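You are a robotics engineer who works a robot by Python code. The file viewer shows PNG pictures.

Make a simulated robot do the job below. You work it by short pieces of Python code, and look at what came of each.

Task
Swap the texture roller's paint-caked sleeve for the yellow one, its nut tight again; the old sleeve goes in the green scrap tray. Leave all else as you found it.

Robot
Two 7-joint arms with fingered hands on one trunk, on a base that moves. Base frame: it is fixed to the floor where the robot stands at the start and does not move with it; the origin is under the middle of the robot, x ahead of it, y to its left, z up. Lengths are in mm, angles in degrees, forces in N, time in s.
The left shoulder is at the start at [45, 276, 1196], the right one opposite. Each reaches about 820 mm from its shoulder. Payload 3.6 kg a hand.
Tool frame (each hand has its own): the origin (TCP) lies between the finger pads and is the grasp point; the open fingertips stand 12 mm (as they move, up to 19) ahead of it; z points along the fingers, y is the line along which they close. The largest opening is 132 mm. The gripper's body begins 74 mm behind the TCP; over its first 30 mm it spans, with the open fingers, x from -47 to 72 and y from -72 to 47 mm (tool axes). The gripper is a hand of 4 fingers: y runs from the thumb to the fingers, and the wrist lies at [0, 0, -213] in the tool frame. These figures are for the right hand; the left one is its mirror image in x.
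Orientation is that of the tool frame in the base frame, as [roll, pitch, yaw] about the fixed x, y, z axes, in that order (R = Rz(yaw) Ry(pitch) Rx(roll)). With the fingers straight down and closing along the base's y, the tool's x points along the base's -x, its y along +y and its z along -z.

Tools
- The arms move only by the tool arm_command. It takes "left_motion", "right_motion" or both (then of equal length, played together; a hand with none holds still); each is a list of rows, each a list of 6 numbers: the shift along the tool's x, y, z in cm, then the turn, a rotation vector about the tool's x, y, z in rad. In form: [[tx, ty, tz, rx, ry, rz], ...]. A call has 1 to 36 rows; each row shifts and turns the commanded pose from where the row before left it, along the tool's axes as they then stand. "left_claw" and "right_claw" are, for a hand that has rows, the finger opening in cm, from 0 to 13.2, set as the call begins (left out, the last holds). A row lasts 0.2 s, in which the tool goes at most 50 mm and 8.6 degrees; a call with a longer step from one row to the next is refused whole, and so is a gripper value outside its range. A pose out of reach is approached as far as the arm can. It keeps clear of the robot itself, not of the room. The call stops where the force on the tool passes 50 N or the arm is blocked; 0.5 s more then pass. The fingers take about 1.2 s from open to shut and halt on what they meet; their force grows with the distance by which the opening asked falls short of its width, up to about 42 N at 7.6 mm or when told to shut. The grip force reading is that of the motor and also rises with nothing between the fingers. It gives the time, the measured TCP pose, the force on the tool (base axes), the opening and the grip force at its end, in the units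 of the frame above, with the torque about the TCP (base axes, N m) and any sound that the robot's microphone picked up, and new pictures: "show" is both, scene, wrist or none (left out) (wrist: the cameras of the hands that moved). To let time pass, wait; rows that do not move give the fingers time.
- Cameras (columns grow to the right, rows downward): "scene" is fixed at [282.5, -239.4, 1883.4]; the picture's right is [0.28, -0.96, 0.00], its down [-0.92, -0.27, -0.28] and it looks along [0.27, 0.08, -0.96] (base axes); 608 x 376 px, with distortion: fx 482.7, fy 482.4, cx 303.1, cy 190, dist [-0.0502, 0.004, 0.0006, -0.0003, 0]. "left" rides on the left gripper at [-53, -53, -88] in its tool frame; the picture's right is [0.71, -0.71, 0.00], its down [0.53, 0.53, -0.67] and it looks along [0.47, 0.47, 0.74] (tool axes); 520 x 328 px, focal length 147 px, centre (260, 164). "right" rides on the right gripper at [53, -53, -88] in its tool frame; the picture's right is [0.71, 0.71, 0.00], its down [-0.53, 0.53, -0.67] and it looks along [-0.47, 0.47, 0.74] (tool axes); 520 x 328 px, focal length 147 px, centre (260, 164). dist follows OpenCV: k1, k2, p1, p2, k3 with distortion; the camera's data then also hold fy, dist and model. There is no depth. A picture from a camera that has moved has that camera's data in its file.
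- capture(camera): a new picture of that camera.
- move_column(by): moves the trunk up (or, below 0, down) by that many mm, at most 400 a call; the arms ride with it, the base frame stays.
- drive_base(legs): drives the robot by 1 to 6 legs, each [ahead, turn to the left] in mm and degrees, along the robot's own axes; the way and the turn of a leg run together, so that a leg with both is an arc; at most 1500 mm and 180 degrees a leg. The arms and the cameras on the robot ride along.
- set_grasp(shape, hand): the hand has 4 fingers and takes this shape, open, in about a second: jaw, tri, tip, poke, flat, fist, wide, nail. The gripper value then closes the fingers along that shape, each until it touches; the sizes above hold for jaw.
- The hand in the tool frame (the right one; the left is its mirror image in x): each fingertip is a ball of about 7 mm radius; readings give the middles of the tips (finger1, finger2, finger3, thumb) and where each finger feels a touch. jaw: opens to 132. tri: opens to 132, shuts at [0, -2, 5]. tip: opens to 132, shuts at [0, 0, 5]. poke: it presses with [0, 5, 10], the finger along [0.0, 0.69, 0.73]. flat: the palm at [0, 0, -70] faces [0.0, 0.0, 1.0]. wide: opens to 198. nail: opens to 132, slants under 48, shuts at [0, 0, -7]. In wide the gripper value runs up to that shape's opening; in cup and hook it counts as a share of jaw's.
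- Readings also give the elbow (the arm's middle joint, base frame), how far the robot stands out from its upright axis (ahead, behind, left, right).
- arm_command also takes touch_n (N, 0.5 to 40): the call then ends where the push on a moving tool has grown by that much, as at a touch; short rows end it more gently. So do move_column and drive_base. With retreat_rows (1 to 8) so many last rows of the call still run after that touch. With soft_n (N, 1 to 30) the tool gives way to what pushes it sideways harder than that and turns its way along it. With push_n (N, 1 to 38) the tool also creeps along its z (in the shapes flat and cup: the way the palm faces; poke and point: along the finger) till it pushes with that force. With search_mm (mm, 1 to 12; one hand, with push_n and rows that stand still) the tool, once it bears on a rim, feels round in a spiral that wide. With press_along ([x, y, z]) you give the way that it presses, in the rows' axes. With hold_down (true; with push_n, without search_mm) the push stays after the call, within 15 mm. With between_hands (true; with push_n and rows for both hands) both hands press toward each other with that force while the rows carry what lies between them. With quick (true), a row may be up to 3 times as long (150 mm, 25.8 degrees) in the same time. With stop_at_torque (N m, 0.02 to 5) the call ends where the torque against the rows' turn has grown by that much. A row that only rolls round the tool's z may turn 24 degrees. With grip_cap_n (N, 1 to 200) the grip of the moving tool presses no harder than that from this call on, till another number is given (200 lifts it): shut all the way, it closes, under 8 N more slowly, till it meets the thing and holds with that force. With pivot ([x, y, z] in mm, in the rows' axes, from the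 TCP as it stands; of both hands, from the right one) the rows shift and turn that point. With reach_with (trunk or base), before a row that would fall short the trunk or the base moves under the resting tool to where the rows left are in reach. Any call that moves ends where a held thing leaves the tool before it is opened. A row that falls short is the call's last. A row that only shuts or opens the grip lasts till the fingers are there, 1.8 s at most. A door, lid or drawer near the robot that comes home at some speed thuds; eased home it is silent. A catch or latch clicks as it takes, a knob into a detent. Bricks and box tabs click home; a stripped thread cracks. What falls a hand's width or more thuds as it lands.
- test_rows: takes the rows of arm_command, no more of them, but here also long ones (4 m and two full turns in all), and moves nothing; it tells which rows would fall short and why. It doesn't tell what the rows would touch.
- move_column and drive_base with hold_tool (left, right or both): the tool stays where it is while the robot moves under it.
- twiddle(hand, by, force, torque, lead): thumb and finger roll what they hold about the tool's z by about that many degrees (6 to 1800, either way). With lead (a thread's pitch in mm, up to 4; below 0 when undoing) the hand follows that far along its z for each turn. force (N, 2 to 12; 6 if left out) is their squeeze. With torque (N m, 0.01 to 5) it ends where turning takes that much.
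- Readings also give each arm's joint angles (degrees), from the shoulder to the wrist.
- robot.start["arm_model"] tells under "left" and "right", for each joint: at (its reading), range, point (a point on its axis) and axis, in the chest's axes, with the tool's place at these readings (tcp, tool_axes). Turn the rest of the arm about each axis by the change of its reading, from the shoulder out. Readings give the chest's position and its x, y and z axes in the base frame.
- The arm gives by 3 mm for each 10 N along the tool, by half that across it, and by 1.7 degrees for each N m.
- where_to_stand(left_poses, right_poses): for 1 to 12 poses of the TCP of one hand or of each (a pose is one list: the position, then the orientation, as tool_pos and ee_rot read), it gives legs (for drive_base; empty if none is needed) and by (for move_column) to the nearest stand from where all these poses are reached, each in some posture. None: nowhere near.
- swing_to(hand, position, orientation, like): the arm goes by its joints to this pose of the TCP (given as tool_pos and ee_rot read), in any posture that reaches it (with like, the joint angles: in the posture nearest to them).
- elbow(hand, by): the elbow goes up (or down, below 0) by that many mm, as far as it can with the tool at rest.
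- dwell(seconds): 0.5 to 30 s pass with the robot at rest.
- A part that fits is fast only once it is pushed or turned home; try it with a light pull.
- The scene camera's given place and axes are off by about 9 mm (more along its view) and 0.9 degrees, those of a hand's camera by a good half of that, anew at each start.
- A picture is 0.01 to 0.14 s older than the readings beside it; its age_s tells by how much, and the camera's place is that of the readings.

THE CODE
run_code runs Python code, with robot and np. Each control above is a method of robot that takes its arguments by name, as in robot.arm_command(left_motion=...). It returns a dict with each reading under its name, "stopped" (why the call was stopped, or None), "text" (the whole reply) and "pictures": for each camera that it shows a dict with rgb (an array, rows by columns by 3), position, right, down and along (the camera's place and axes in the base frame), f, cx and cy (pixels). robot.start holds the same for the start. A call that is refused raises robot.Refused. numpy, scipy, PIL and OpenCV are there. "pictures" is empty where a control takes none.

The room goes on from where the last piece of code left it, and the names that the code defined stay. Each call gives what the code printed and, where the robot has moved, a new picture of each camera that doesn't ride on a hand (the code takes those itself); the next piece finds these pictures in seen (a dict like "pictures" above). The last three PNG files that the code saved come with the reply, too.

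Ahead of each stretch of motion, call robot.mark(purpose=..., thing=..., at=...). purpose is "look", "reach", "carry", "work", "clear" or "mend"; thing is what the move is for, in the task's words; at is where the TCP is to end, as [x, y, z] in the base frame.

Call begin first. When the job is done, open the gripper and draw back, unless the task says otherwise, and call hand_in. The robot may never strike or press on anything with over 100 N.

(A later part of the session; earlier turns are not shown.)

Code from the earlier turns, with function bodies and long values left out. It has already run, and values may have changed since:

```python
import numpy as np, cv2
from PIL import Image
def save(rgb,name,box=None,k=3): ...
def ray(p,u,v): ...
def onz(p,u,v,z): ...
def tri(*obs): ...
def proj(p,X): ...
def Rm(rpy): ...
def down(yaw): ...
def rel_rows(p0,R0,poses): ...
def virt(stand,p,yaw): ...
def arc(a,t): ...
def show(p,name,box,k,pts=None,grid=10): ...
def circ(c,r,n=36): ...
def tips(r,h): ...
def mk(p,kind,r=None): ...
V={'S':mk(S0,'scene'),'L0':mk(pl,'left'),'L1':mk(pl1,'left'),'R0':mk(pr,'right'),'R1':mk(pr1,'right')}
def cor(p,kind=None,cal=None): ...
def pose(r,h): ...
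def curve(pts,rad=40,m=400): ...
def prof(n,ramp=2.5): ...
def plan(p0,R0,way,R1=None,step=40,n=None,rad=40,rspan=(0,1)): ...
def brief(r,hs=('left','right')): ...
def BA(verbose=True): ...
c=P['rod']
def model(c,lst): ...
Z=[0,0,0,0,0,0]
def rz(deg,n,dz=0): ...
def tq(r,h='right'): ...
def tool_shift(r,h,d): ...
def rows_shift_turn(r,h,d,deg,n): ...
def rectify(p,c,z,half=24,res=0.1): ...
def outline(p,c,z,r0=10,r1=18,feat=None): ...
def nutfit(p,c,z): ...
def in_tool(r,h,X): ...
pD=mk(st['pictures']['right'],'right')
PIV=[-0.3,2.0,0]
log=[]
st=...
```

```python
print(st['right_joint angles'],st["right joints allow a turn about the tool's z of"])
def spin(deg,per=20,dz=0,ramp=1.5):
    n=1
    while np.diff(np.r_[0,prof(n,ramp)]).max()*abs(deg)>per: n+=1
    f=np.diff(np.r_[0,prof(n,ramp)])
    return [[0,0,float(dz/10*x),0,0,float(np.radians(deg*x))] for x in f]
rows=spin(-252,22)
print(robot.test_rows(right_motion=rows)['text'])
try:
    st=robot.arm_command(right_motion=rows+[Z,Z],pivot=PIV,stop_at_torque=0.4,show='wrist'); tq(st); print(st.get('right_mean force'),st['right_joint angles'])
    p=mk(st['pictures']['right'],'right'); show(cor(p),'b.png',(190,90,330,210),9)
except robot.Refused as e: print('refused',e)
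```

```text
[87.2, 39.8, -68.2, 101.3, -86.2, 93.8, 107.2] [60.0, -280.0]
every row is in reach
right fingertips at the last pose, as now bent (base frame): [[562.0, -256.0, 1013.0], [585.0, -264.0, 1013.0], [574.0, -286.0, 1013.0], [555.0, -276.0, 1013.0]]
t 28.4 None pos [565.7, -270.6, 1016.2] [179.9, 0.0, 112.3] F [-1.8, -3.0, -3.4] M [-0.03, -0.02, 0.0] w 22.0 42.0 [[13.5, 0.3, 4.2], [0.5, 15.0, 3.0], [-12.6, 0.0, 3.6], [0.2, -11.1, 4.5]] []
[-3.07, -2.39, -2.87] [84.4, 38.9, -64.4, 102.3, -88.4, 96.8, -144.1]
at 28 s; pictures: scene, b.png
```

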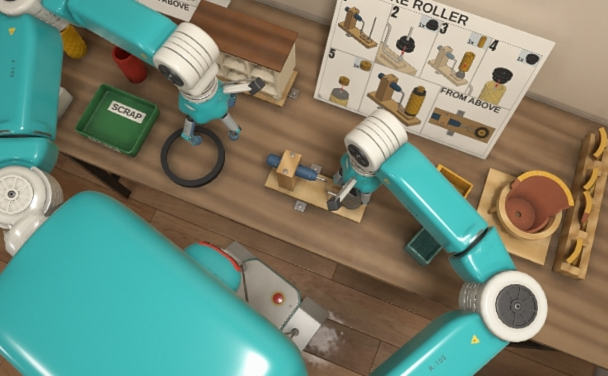

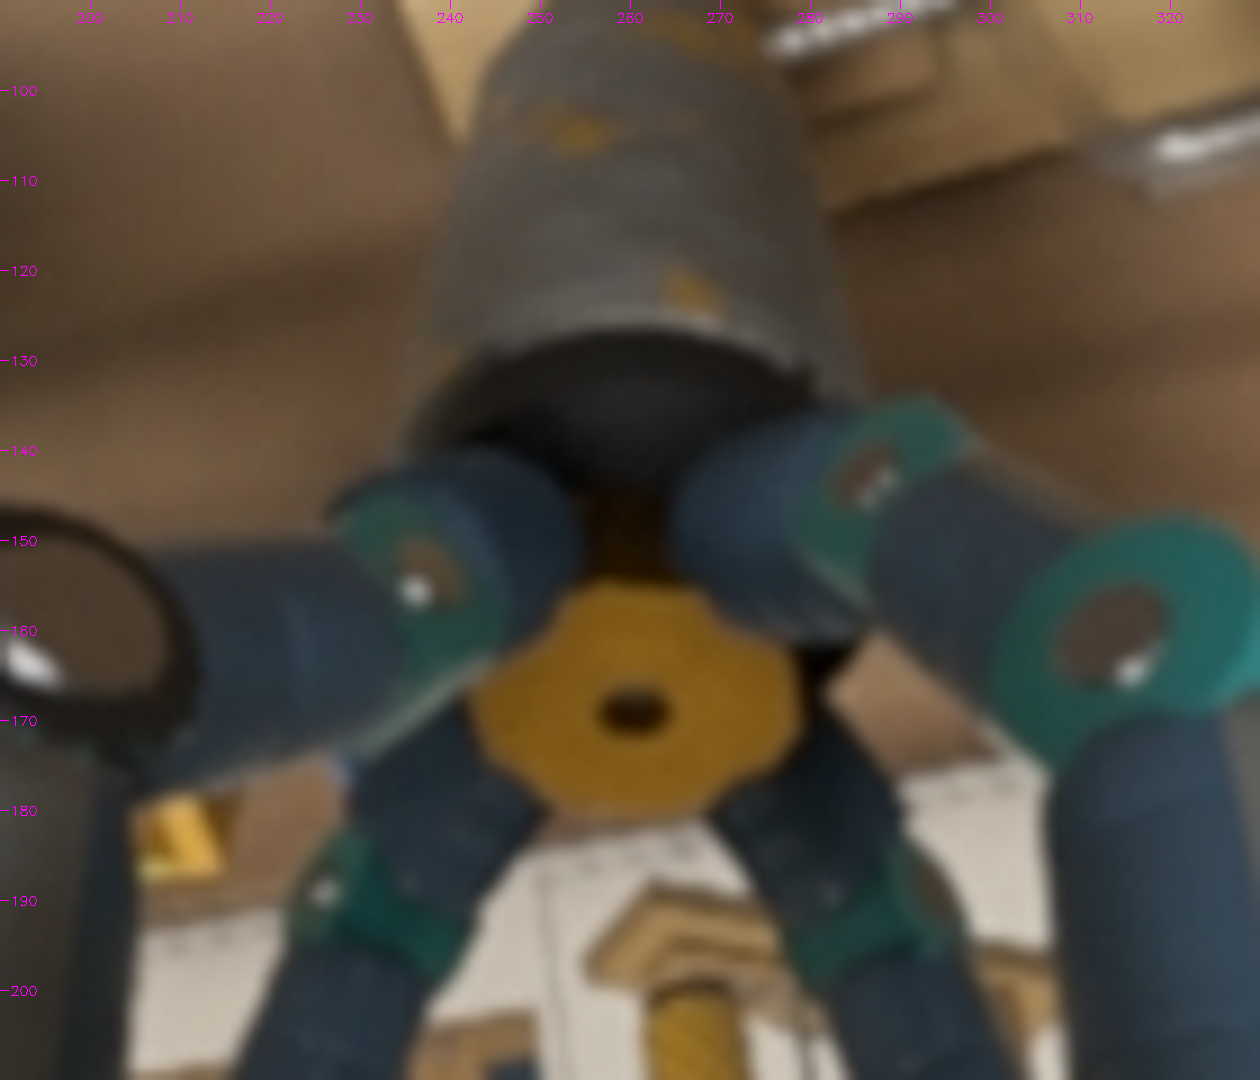

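```python
def centre(r,h='right'):
    t=r.get(h+'_touch')
    if not t or any(x is None for x in t): t=r[h+'_fingertips']
    t=np.array(t,float); return np.array([(t[0,0]+t[2,0])/2,(t[1,1]+t[3,1])/2,0])
def back(deg,shift,claw=4.0):
    rows=[[shift[0]/20,shift[1]/20,shift[2]/20,0,0,0]]*2+spin(deg,23.5,ramp=1.2)
    return robot.arm_command(right_motion=rows,right_claw=claw)
TURNED=285
robot.mark(purpose="work",thing="roller's nut",at=[567.5,-270,1018])
st=back(304,[-0.3,1.9,0]); tq(st); print(st['right_joint angles'])
st=robot.arm_command(right_motion=[Z],right_claw=2.3); tq(st); PIV=centre(st); print(PIV)
if st['right_touch'] and all(x is not None and x[2]<9 for x in st['right_touch']):
    st=robot.arm_command(right_motion=spin(-316,23,dz=-2.0,ramp=1.2)+[Z,Z],pivot=list(PIV),stop_at_torque=0.4,show='wrist'); tq(st); print(st.get('right_mean force'),st['right_joint angles']); TURNED+=316
    p=mk(st['pictures']['right'],'right'); show(cor(p),'b.png',(190,90,330,210),9)
```

```text
t 34.3 None pos [566.7, -268.6, 1016.0] [-179.8, 0.1, 168.3] F [-0.1, -0.7, -0.2] M [0.02, -0.03, 0.02] w 39.0 0.0 None []
[88.1, 39.9, -69.1, 101.8, -85.8, 93.2, 159.8]
t 35.6 None pos [566.7, -269.1, 1015.5] [-179.6, 0.0, 168.2] F [-0.8, 0.0, -0.4] M [0.0, 0.01, -0.06] w 26.0 12.6 [[12.7, 0.8, 4.1], [-0.1, 11.7, 4.1], [-12.9, -0.9, 3.4], [0.5, -13.1, 4.0]] []
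[-0.1 -0.7  0. ]
t 39.5 None pos [566.7, -270.1, 1016.0] [-180.0, -0.2, 124.2] F [-0.5, 2.4, -1.1] M [0.01, 0.02, -0.02] w 25.9 16.7 [[13.7, 0.2, 3.3], [-0.6, 13.5, 3.7], [-12.8, 0.1, 2.6], [0.1, -13.5, 4.3]] []
[-0.3, 2.09, -1.43] [84.4, 38.6, -64.2, 101.5, -88.3, 97.0, -156.3]
at 40 s; pictures: scene, b.png
```

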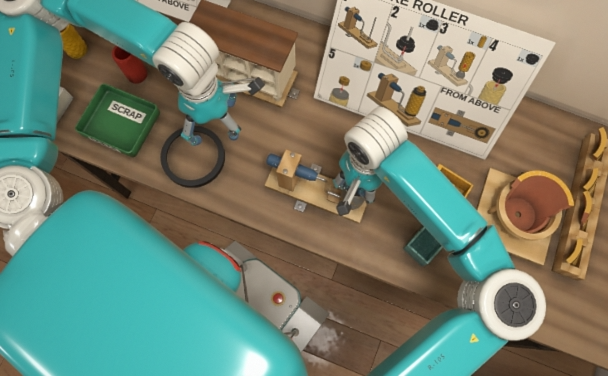

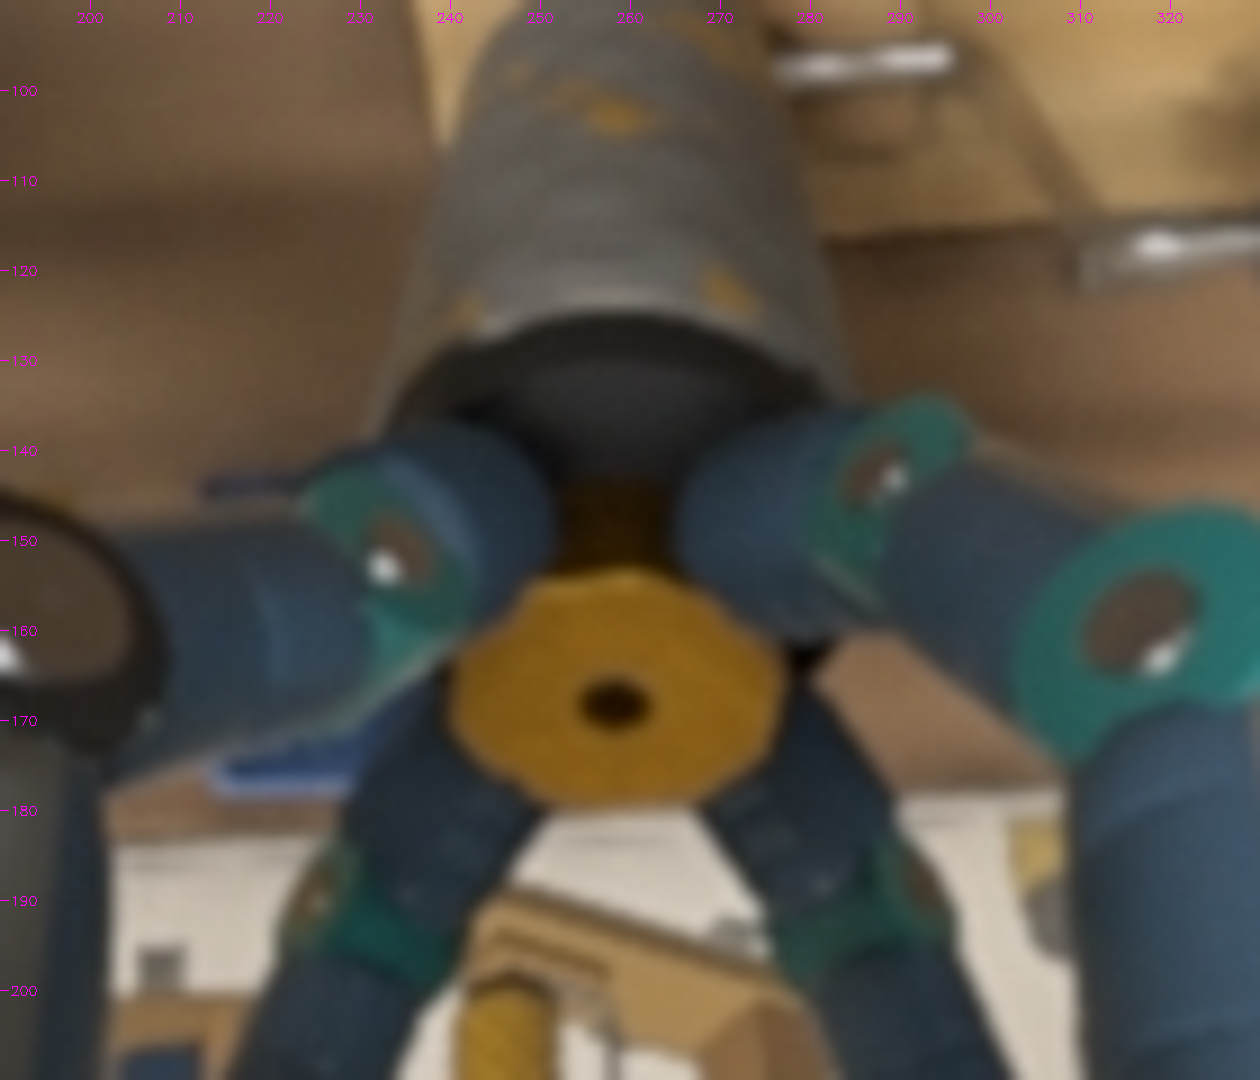

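```python
st=robot.arm_command(right_motion=[[0,0,-0.25,0,0,0],Z,Z,Z],show='wrist'); tq(st); print(st.get('right_mean force'))
p=mk(st['pictures']['right'],'right'); show(cor(p),'b.png',(190,90,330,210),9)
```

```text
t 40.8 None pos [566.9, -270.1, 1016.3] [-179.8, -0.3, 124.1] F [-2.0, 2.9, -7.1] M [0.02, -0.01, -0.04] w 25.9 16.8 [[13.2, 0.3, 3.4], [-0.2, 12.6, 4.4], [-13.5, -0.2, 2.9], [0.8, -13.1, 3.9]] []
[-2.59, 2.81, -6.55]
at 41 s; pictures: scene, b.png
```

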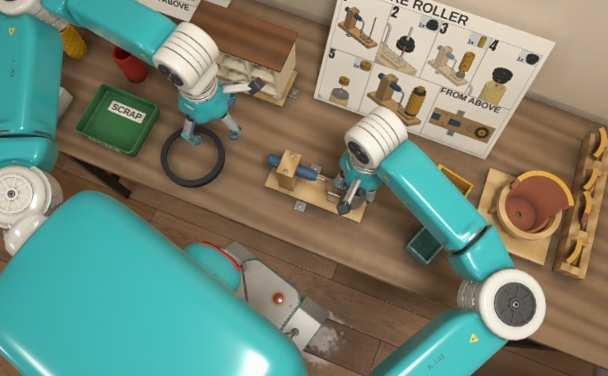

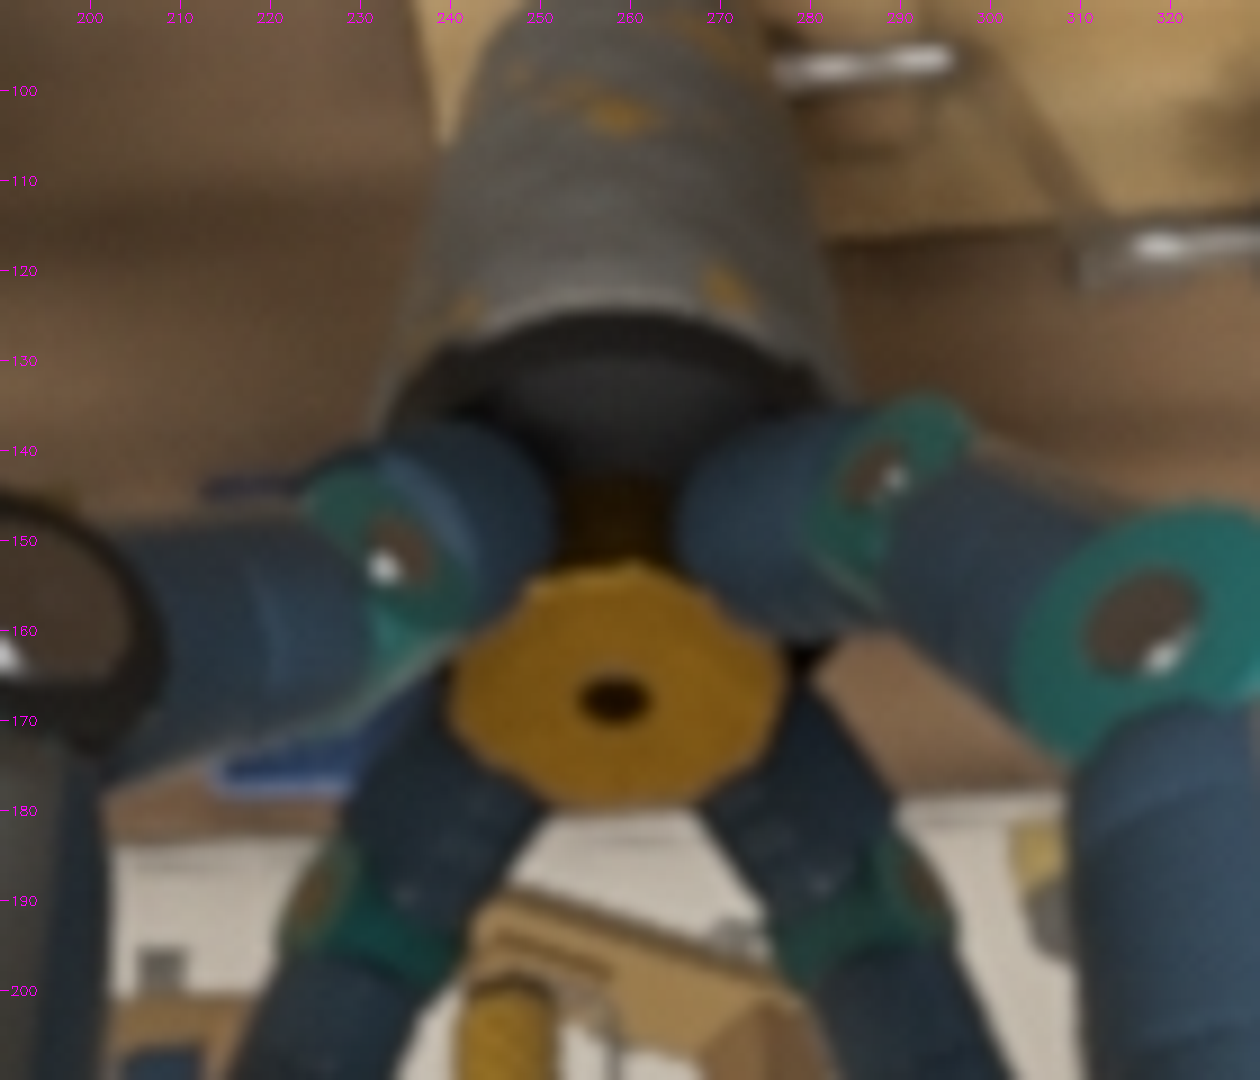

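```python
def undo_stroke(dn):
    global st,TURNED,PIV
    cen=centre(st)
    st=back(316,[cen[0]*0.5,cen[1]*0.5,dn]); 
    st=robot.arm_command(right_motion=[Z],right_claw=2.25); tq(st); PIV=centre(st)
    if not(st['right_touch'] and all(x is not None and x[2]<9 for x in st['right_touch'])): return None
    st=robot.arm_command(right_motion=spin(-316,23,dz=-3.8,ramp=1.2)+[Z,Z],pivot=list(PIV),stop_at_torque=0.4,show='wrist'); tq(st); TURNED+=316
    print('   mean',st.get('right_mean force'),st['right_joint angles'][6],'turned',TURNED)
    return st['right_mean force'][2]
pics=[]
for k in range(2):
    fz=undo_stroke(2.4)
    if fz is None: break
    pics.append(mk(st['pictures']['right'],'right'))
    if fz>-2.5 or st['stopped']: break
for i,p in enumerate(pics): show(cor(p),'abc'[i]+'.png',(210,100,310,200),8)
```

```text
t 46.2 None pos [567.8, -269.0, 1017.8] [-179.9, -0.1, 168.1] F [-1.0, 0.2, 0.3] M [-0.01, 0.01, 0.02] w 24.0 10.4 [[12.9, 0.3, 4.1], [-1.3, 11.9, 3.5], [-13.3, 0.3, 4.9], [-0.6, -13.7, 4.9]] []
t 50.1 None pos [567.4, -270.3, 1020.1] [-179.7, 0.0, 124.3] F [-2.8, -1.1, -6.2] M [0.02, 0.06, -0.05] w 24.0 8.3 [[12.1, -0.7, 5.0], [0.3, 12.1, 3.9], [-13.5, 0.0, 4.1], [0.2, -14.3, 3.9]] []
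   mean [-3.14, 0.08, -6.74] -156.5 turned 917
t 55.2 None pos [569.5, -271.4, 1019.8] [-179.6, 0.0, 168.3] F [-2.6, 0.6, -0.2] M [0.01, 0.06, 0.01] w 26.3 15.6 [[14.1, 0.1, 4.0], [0.6, 13.6, 4.0], [-11.6, 0.5, 3.4], [-0.3, -13.2, 3.5]] []
t 59.1 None pos [566.3, -270.7, 1020.8] [-179.8, -0.1, 124.1] F [-1.3, 2.2, -7.3] M [0.03, 0.01, 0.0] w 26.0 20.5 [[14.1, 0.3, 3.5], [-0.1, 12.7, 4.1], [-12.1, 0.0, 3.2], [0.0, -12.4, 3.5]] []
   mean [-1.32, 1.77, -6.8] -156.2 turned 1233
at 59 s; pictures: scene, a.png, b.png
```

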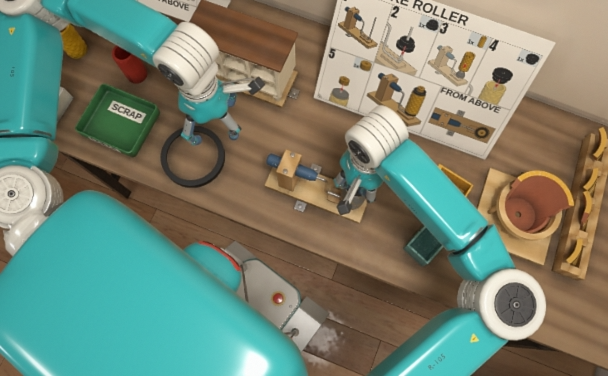

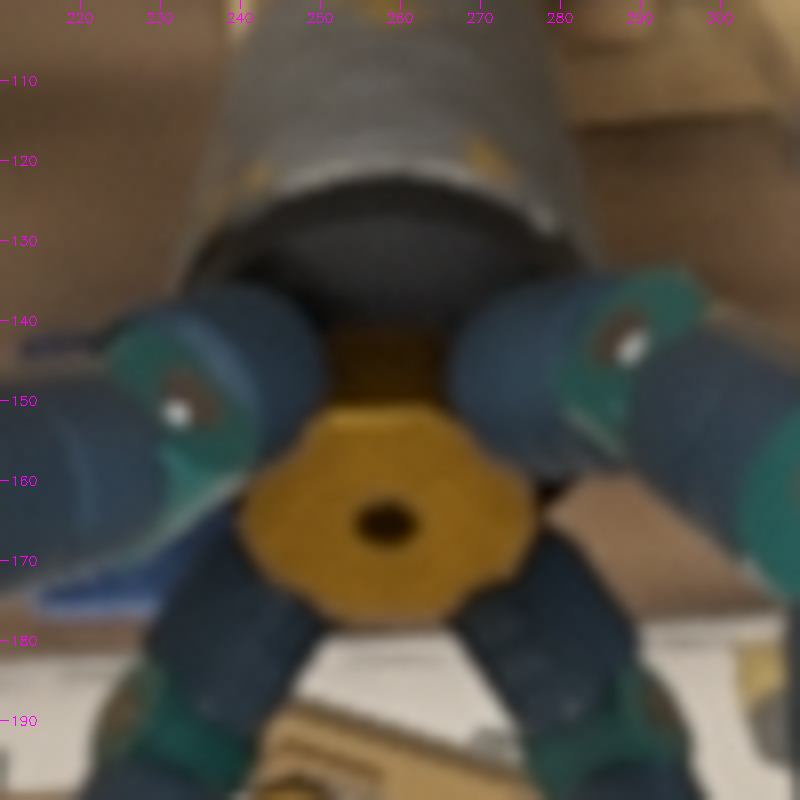

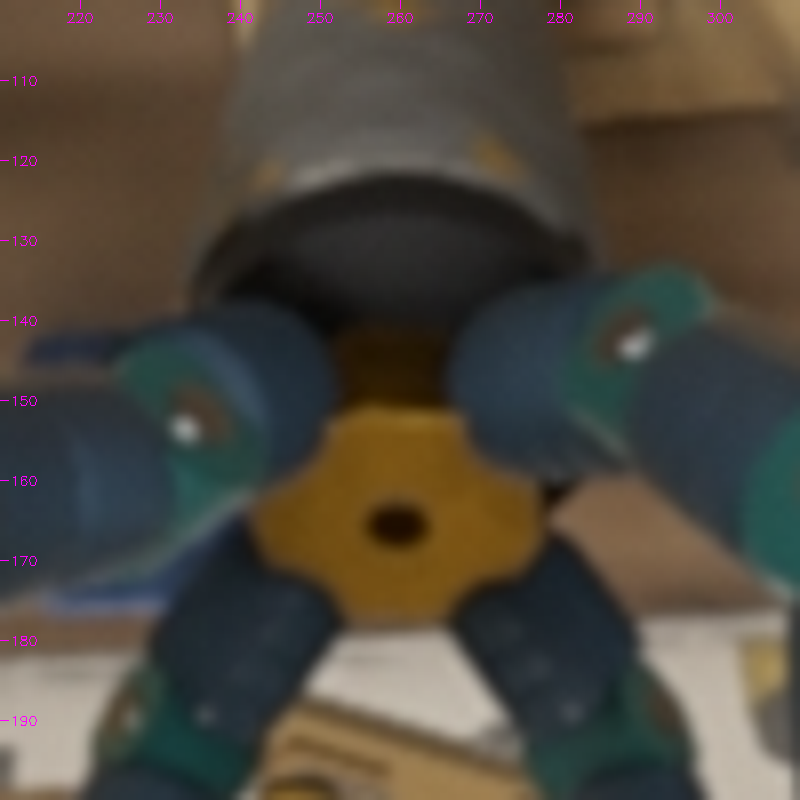

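```python
def undo_stroke(dn,up=3.2):
    global st,TURNED,PIV
    cen=centre(st)
    st=back(316,[cen[0]*0.5,cen[1]*0.5,dn]); 
    st=robot.arm_command(right_motion=[Z],right_claw=2.1); tq(st); PIV=centre(st)
    if not(st['right_touch'] and all(x is not None and x[2]<9 for x in st['right_touch'])): return None
    st=robot.arm_command(right_motion=spin(-316,23,dz=-up,ramp=1.2)+[Z,Z],pivot=list(PIV),stop_at_torque=0.4,show='wrist'); tq(st); TURNED+=316
    print('   mean',st.get('right_mean force'),st['right_joint angles'][6],'turned',TURNED)
    return st['right_mean force'][2]
pics=[]
for k in range(2):
    fz=undo_stroke(4.6 if k==0 else 2.3)
    if fz is None: break
    pics.append(mk(st['pictures']['right'],'right'))
    if fz>-2.5 or st['stopped']: break
for i,p in enumerate(pics): show(cor(p),'abc'[i]+'.png',(210,100,310,200),8)
```

```text
t 65.0 None pos [567.4, -271.2, 1018.4] [-179.9, -0.2, 168.4] F [0.5, 2.5, -5.2] M [0.03, 0.01, -0.01] w 25.5 25.4 [[12.4, -0.1, 4.3], [0.4, 14.1, 3.9], [-12.9, 0.1, 4.7], [0.2, -12.5, 3.8]] []
t 68.3 stopped in row 15 (right hand): the torque grew by the amount asked; the commanded pose is now the measured one pos [567.7, -269.8, 1028.1] [179.2, -0.2, 85.0] F [1.4, 1.1, 7.7] M [-0.06, -0.03, 0.03] w 26.1 29.3 [[13.2, 1.3, 10.6], [-3.0, 12.3, 9.2], [-13.8, -3.3, 9.5], [2.1, -15.6, 8.8]] []
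   mean None -116.8 turned 1549
Traceback (most recent call last):
  File "code29", line 13, in <module>
    fz=undo_stroke(4.6 if k==0 else 2.3)
  File "code29", line 10, in undo_stroke
    return st['right_mean force'][2]
           ~~^^^^^^^^^^^^^^^^^^^^
KeyError: 'right_mean force'
at 68 s; pictures: scene
```

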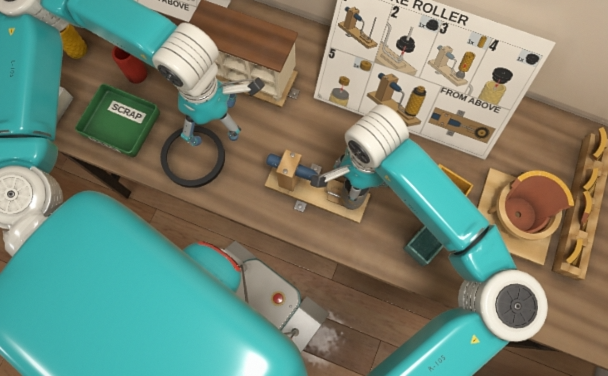

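```python
print(st['text'])
p=mk(robot.capture(camera='right')['pictures']['right'],'right'); pE=p
show(cor(p),'a.png',(190,90,330,210),9,[(tips(st,'right'),(255,255,255))])
```

```text
time_s: 68.3
left_tool_pos: [585.3, 11.5, 1080.0]
left_ee_rot: [179.9, -0.1, 158.4]
left_force: [-1.0, 0.9, -0.3]
left_moment: [0.0, -0.02, -0.01]
left_grip_width: 75.6
left_finger_force: 0.0
left_shape: jaw
left_fingertips: [[-44.2, 0.1, 4.9], [0.2, 44.5, 5.0], [43.9, 0.6, 5.0], [0.0, -45.1, 6.3]]
left_joint angles: [89.6, 60.5, -61.1, 125.5, -72.6, 95.9, -4.0]
left_elbow: [644.8, 292.2, 1256.4]
right_tool_pos: [567.7, -269.8, 1028.1]
right_ee_rot: [179.2, -0.2, 85.0]
right_force: [1.4, 1.1, 7.7]
right_moment: [-0.06, -0.03, 0.03]
right_grip_width: 26.1
right_finger_force: 29.3
right_shape: jaw
right_fingertips: [[14.6, -0.1, 3.0], [-0.5, 14.0, 3.0], [-17.1, 0.2, 3.3], [0.3, -14.0, 2.0]]
right_touch: [[13.2, 1.3, 10.6], [-3.0, 12.3, 9.2], [-13.8, -3.3, 9.5], [2.1, -15.6, 8.8]]
right_joint angles: [85.0, 38.8, -63.1, 101.6, -88.2, 97.9, -116.8]
right_elbow: [392.1, -495.6, 1197.1]
right joints allow a turn about the tool's z of: [290.0, -50.0]
trunk travel left (down, up): [-450.0, 226.0]
robot x, y, heading: [206.0, -31.5, -21.7]
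stands out: [479.0, 260.0, 524.0, 427.0]
chest position: [209.8, -29.3, 1172.7]
chest axes: [[0.9293, -0.3687, -0.0213], [0.3688, 0.9295, -0.0003], [0.0199, -0.0076, 0.9998]]
stopped in row 15 (right hand): the torque grew by the amount asked; the commanded pose is now the measured one
at 68 s; pictures: a.png
```

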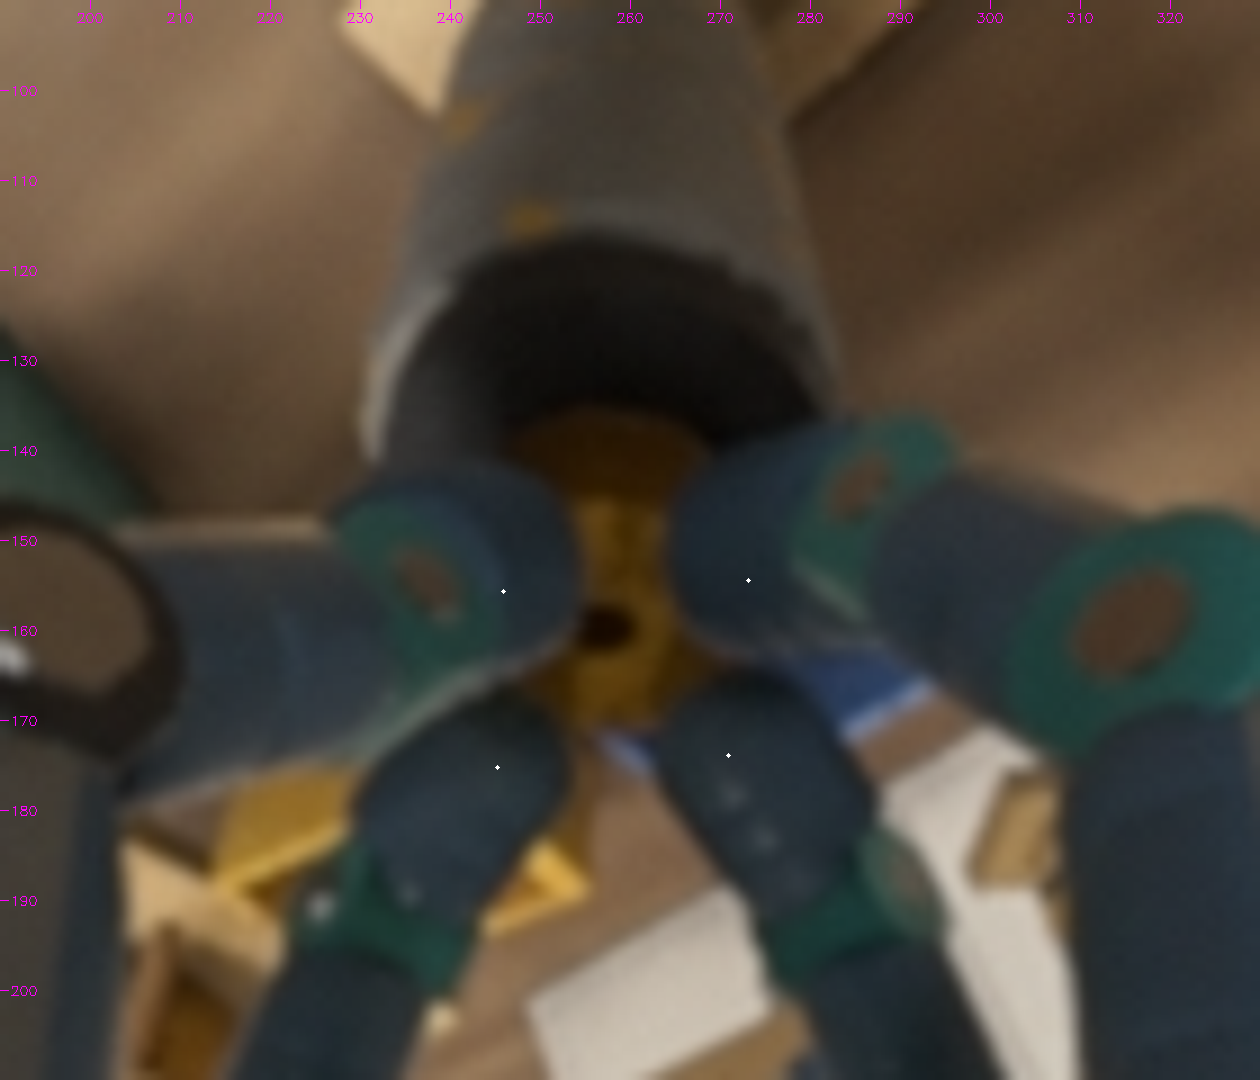

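```python
robot.mark(purpose="mend",thing="roller's nut",at=[567.3,-270,1016.5])
rows=[Z,Z,Z]+spin(276,23.5,dz=8.0,ramp=1.2)
st=robot.arm_command(right_motion=rows,right_claw=4.2,show='wrist'); tq(st); print(st['right_joint angles'])
p=mk(st['pictures']['right'],'right'); pF=p
for z in (1017,1019,1021):
    f=nutfit(cor(p),c,z); print(z,f,'nut in tool',in_tool(st,'right',[*f[0],z]))
m=model(f[0],[(1021,14,(0,255,0)),(1007,14,(0,255,255)),(1002,22.5,(255,0,0)),(994.5,22.5,(255,0,0))])
show(cor(p),'a.png',(190,90,330,210),9,[(tips(st,'right'),(255,255,255))]+m)
```

```text
t 73.7 None pos [567.6, -269.7, 1013.9] [-180.0, 0.4, 168.5] F [-0.3, 0.1, -0.5] M [-0.01, -0.01, 0.0] w 40.8 0.0 None []
[86.4, 39.4, -67.4, 101.7, -87.4, 94.3, 159.5]
1017 (array([ 569., -269.]), np.float64(14.31), np.float64(27.0), np.float64(0.13)) nut in tool [-1.2  1.  -3.1]
1019 (array([ 567.2, -270.1]), np.float64(13.95), np.float64(28.2), np.float64(0.13)) nut in tool [ 0.2 -0.4 -5.1]
1021 (array([ 565.5, -271.2]), np.float64(13.57), np.float64(28.0), np.float64(0.12)) nut in tool [ 1.7 -1.9 -7.1]
at 74 s; pictures: scene, a.png
```

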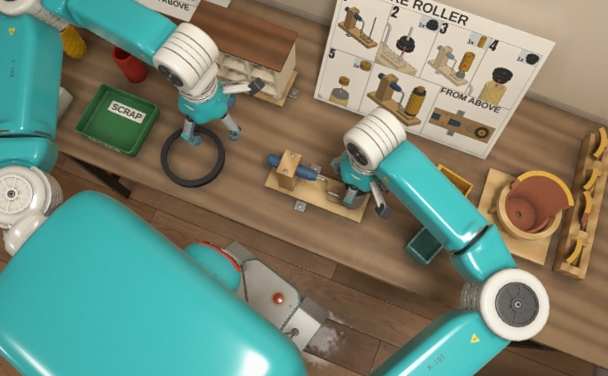

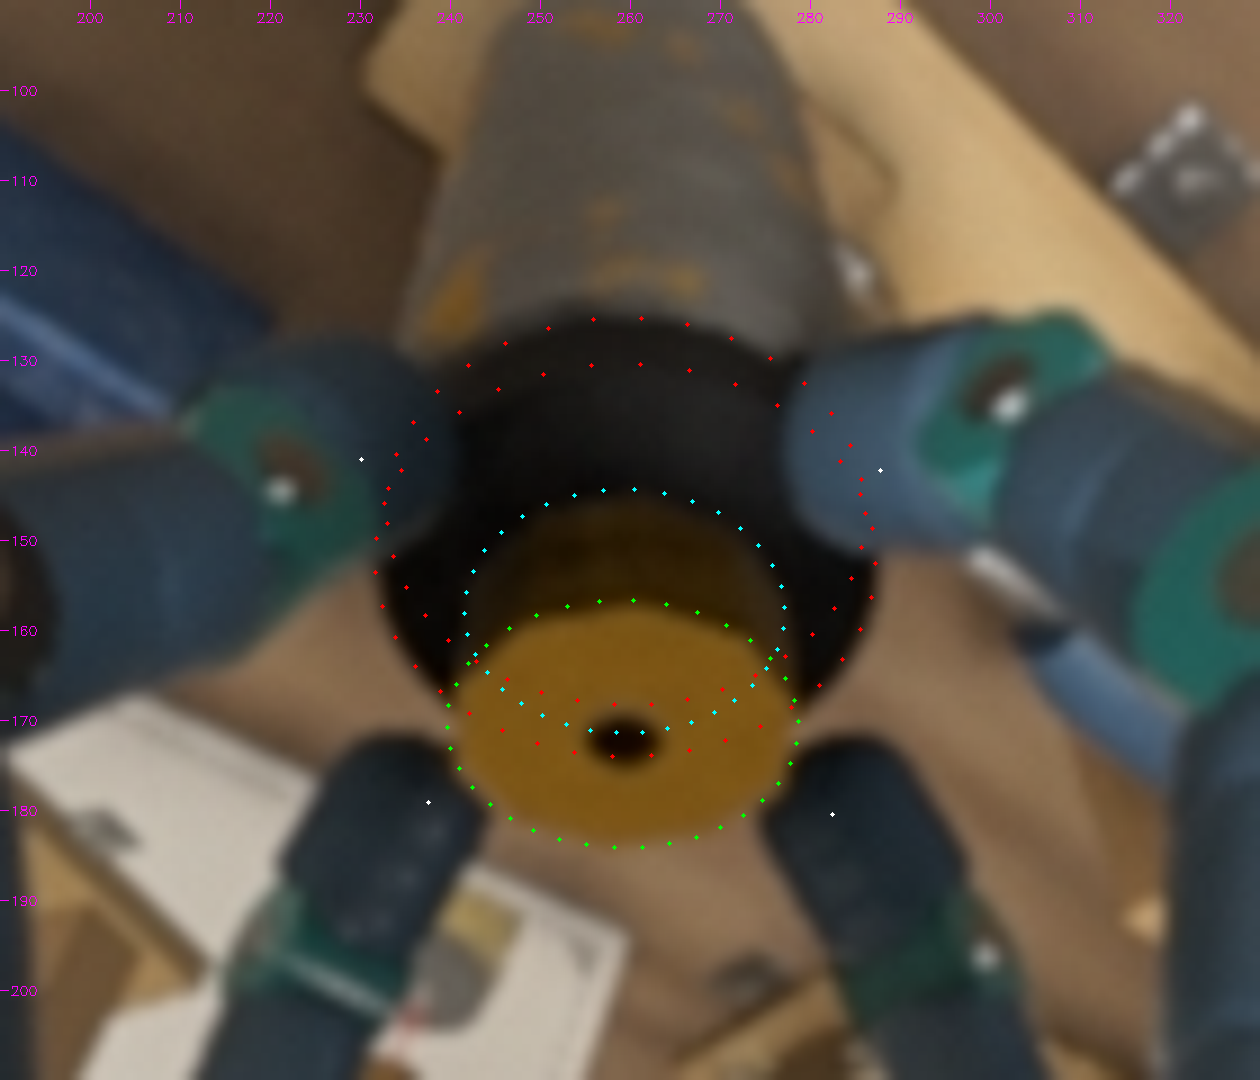

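```python
robot.mark(purpose="work",thing="roller's nut",at=[567.3,-270,1017])
st=robot.arm_command(right_motion=[[0.04,-0.06,-0.28,0,0,0]]); tq(st)
st=robot.arm_command(right_motion=[Z,Z,Z],right_claw=2.2); tq(st); print(st.get('right_mean force'))
st=robot.arm_command(right_motion=[[0,0,-0.16,0,0,0],Z,Z,Z],show='wrist'); tq(st); print(st.get('right_mean force'))
p=mk(st['pictures']['right'],'right'); show(cor(p),'a.png',(210,100,310,200),8)
```

```text
t 74.4 None pos [567.1, -270.4, 1016.0] [-180.0, 0.4, 168.5] F [0.8, 0.3, -0.2] M [-0.02, 0.02, -0.01] w 40.8 0.1 None []
t 76.6 None pos [566.7, -270.1, 1015.6] [-180.0, 0.4, 168.5] F [1.4, 0.4, -0.6] M [0.01, -0.02, -0.01] w 24.7 16.3 [[12.7, 1.2, 4.1], [-1.0, 14.7, 4.6], [-14.2, -0.8, 4.3], [0.8, -13.5, 4.1]] []
[0.23, -0.13, 0.02]
t 77.9 None pos [566.8, -270.1, 1016.3] [-180.0, 0.4, 168.5] F [-0.7, 0.4, -2.3] M [0.02, -0.02, -0.03] w 24.1 13.3 [[12.5, 1.2, 3.9], [-1.8, 14.1, 5.2], [-15.3, -1.1, 4.7], [1.1, -13.0, 6.0]] []
[0.25, -0.16, -3.25]
at 78 s; pictures: scene, a.png
```

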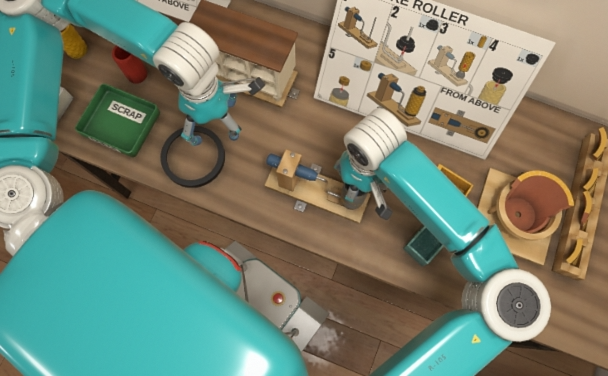

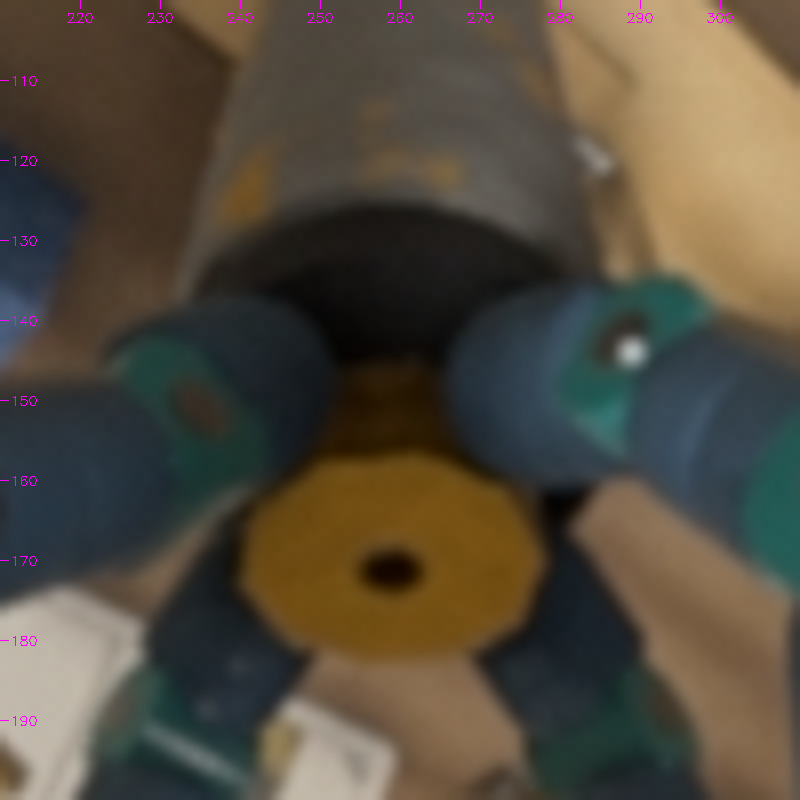

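```python
TURNED=1490
def turn_undo(up):
    global st,TURNED
    st=robot.arm_command(right_motion=spin(-316,23,dz=-up,ramp=1.2)+[Z,Z],pivot=list(centre(st)),stop_at_torque=0.4,show='wrist'); tq(st); TURNED+=316
    p=mk(st['pictures']['right'],'right')
    print('   mean',st.get('right_mean force'),st['right_joint angles'][6],'turned',TURNED,'hole',hole(p))
    return st.get('right_mean force',[0,0,0])[2],p
def hole(p,box=(250,155,268,180)):
    a=p['rgb'][box[1]:box[3],box[0]:box[2]].astype(float); g=cv2.GaussianBlur(a[...,0],(0,0),1.2)
    v,u=np.unravel_index(np.argmin(g[3:-3,3:-3]),g[3:-3,3:-3].shape); u+=3;v+=3
    yy,xx=np.mgrid[:g.shape[0],:g.shape[1]]; msk=((xx-u)/5.5)**2+((yy-v)/4.5)**2<1
    w=np.clip(np.percentile(a[...,0][msk],85)-a[...,0],0,None)*msk
    return np.array([(w*xx).sum()/w.sum()+box[0]+.5,(w*yy).sum()/w.sum()+box[1]+.5])
def regrip(deg,dn,claw=2.2):
    global st
    cen=centre(st)
    st=back(deg,[cen[0]*0.5,cen[1]*0.5,dn])
    st=robot.arm_command(right_motion=[Z],right_claw=claw); tq(st)
    return bool(st['right_touch']) and all(x is not None and x[2]<8 for x in st['right_touch'])
fz,p=turn_undo(1.0); pics=[p]
if fz<-1.8 and not st['stopped'] and regrip(316,1.3):
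    fz,p=turn_undo(2.2); pics.append(p)
for i,p in enumerate(pics): show(cor(p),'abc'[i]+'.png',(210,100,310,200),8)
```

```text
t 81.4 None pos [565.3, -270.1, 1019.2] [179.8, 0.0, 124.4] F [-0.4, -1.3, -0.1] M [-0.05, 0.04, 0.01] w 24.1 12.8 [[13.0, 0.5, 4.0], [-1.3, 12.6, 4.2], [-13.6, -1.0, 3.5], [1.0, -13.0, 4.7]] []
   mean [0.06, -0.42, -0.73] -156.1 turned 1806 hole [258.5 172.1]
at 81 s; pictures: scene, a.png
```

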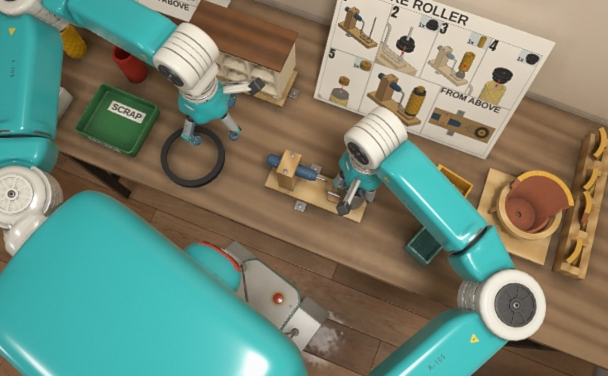

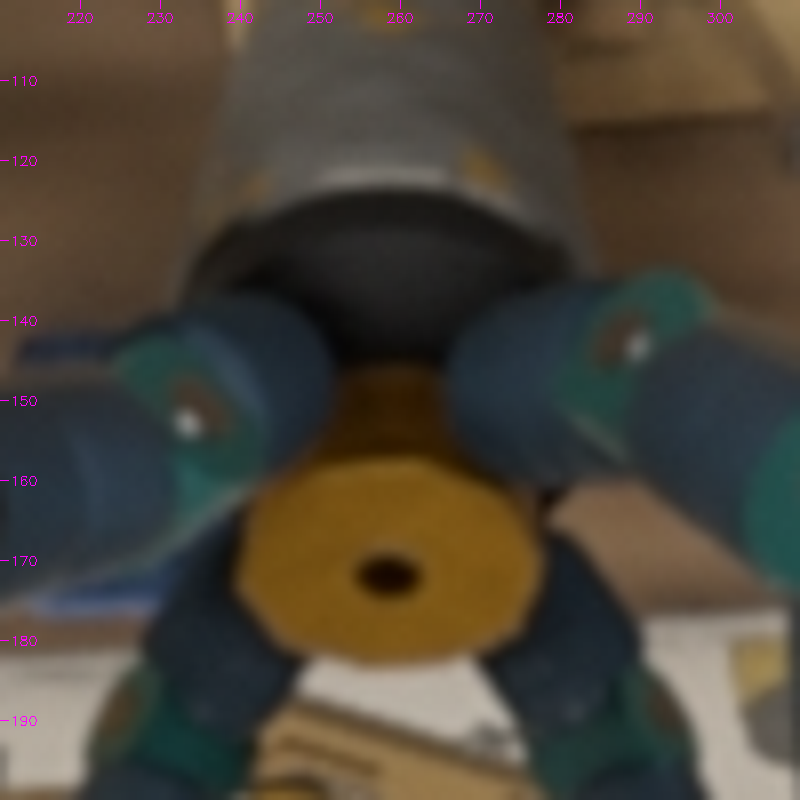

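```python
st=robot.arm_command(right_motion=[[0,0,-0.15,0,0,0]]*2+[Z,Z],touch_n=5,show='wrist'); tq(st); print(st.get('right_mean force'))
p=mk(st['pictures']['right'],'right'); print(hole(p)); show(cor(p),'a.png',(210,100,310,200),8)
```

```text
t 83.1 None pos [567.1, -270.1, 1022.6] [179.9, 0.0, 124.3] F [0.6, -0.1, -0.4] M [0.0, 0.0, -0.02] w 24.2 13.4 [[13.3, 1.3, 3.8], [-0.6, 13.1, 4.6], [-14.3, -0.8, 3.7], [1.5, -13.3, 5.2]] []
[0.01, 0.3, -0.33]
[258.6 172.1]
at 83 s; pictures: scene, a.png
```

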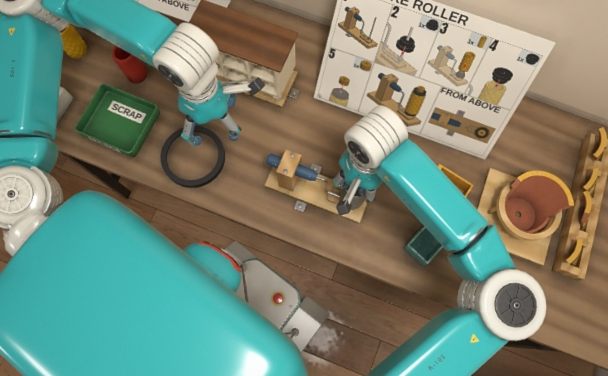

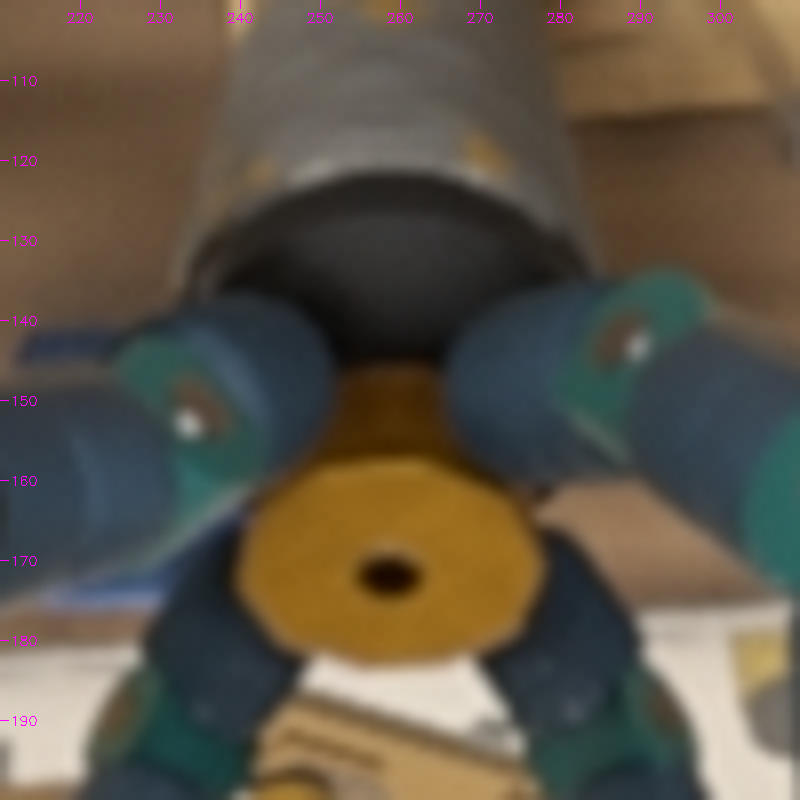

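```python
NUT_FREE=dict(st); pNutFree=p
robot.mark(purpose="carry",thing="roller's nut",at=[525,-490,1075])
st=robot.arm_command(right_motion=[[0,0,-0.4,0,0,0],[0,0,-0.7,0,0,0],[0,0,-0.9,0,0,0],[0,0,-0.6,0,0,0]],show='wrist'); tq(st)
NUT_UP=dict(st); pNutUp=mk(st['pictures']['right'],'right'); print(hole(pNutUp))
show(cor(pNutUp),'a.png',(210,90,310,190),8)
rr=plan(*pose(st,'right'),[[560,-300,1072],[525,-490,1075]],down(100),rad=30)
lr=plan(*pose(st,'left'),[[570,-250,1078],[567,-270,1050]],down(150),rad=40)
print(len(rr),len(lr))
d=3
n=max(len(rr),len(lr)+d); rr2=rr+[Z]*(n-len(rr)); lr2=[Z]*(n-len(lr))+lr
print(robot.test_rows(left_motion=lr2,right_motion=rr2)['text'])
```

```text
t 84.4 None pos [566.4, -269.4, 1049.2] [179.9, 0.0, 124.3] F [-0.3, 0.2, 0.2] M [0.04, -0.02, 0.01] w 24.6 15.5 [[13.8, 1.7, 4.2], [-0.9, 13.9, 4.1], [-14.3, -0.8, 4.1], [1.0, -12.4, 4.2]] []
[258.7 172.2]
9 10
every row is in reach
left fingertips at the last pose, as now bent (base frame): [[603.0, -292.0, 1044.0], [587.0, -232.0, 1044.0], [527.0, -248.0, 1044.0], [543.0, -309.0, 1043.0]]
right fingertips at the last pose, as now bent (base frame): [[523.0, -474.0, 1070.0], [543.0, -487.0, 1071.0], [529.0, -507.0, 1070.0], [509.0, -493.0, 1070.0]]
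at 84 s; pictures: scene, a.png
```

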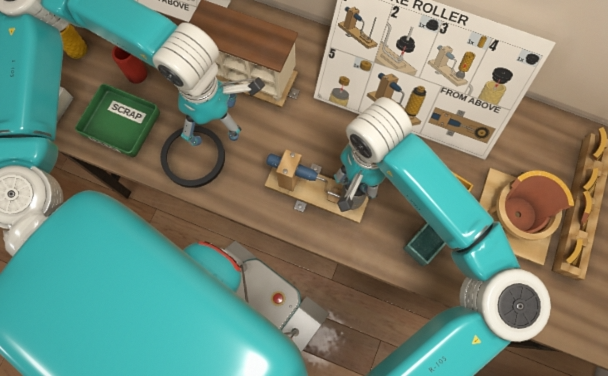

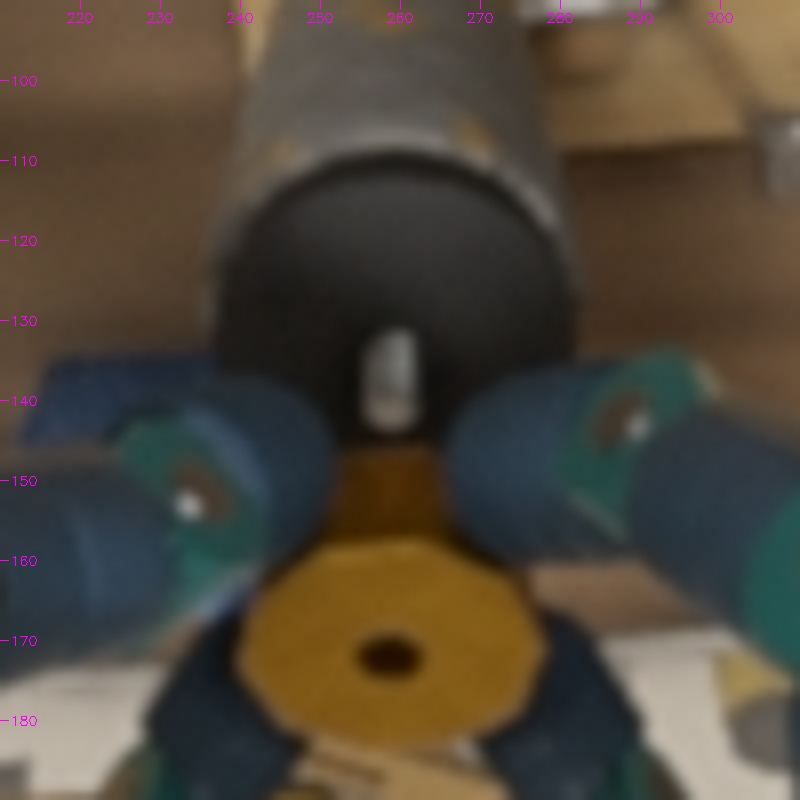

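```python
robot.mark(purpose="reach",thing="roller's upper end cap",at=[567,-270,1004])
st=robot.arm_command(left_motion=lr2,right_motion=rr2,left_claw=7.0,show='both'); brief(st)
V['L3']=mk(st['pictures']['left'],'left'); st3=st
ROD=np.array([567,-270.2,1014])
m=model(ROD,[(1014,3,(0,255,0)),(1002.4,22.5,(255,0,0)),(994.5,22.5,(255,0,0)),(994.5,24,(255,255,0))])
show(cor(V['L3']),'a.png',(190,70,330,210),8,m+[(tips(st,'left'),(255,255,255))])
```

```text
t 87.5 stopped: None
  left [565.7, -271.5, 1048.7] [-179.6, 0.0, 150.2] F [-0.2, 0.0, 0.6] M [-0.02, 0.02, -0.03] w 69.8 g 0.0
    tips [[-42.2, 0.4, 5.0], [0.2, 42.3, 5.2], [41.6, 0.4, 5.2], [0.3, -41.6, 4.8]] j [102.3, 9.1, -70.4, 67.5, -82.8, 93.5, -18.9]
  right [524.8, -491.5, 1074.3] [179.8, 0.0, 100.4] F [-1.3, -0.4, -0.5] M [0.01, 0.03, 0.03] w 24.6 g 15.3
    tips [[16.5, 0.6, 3.5], [0.3, 16.8, 3.9], [-17.1, 0.2, 4.2], [0.2, -16.1, 3.9]] j [77.8, 68.0, -55.3, 98.8, -82.8, 102.3, -163.6]
    right_touch : [[12.3, 1.2, 3.6], [-1.3, 14.5, 4.0], [-15.1, -0.7, 4.2], [1.2, -13.3, 4.2]]
    left joints allow a turn about the tool's z of : [150.0, -190.0]
    right joints allow a turn about the tool's z of : [340.0, -10.0]
at 87 s; pictures: scene, a.png
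```

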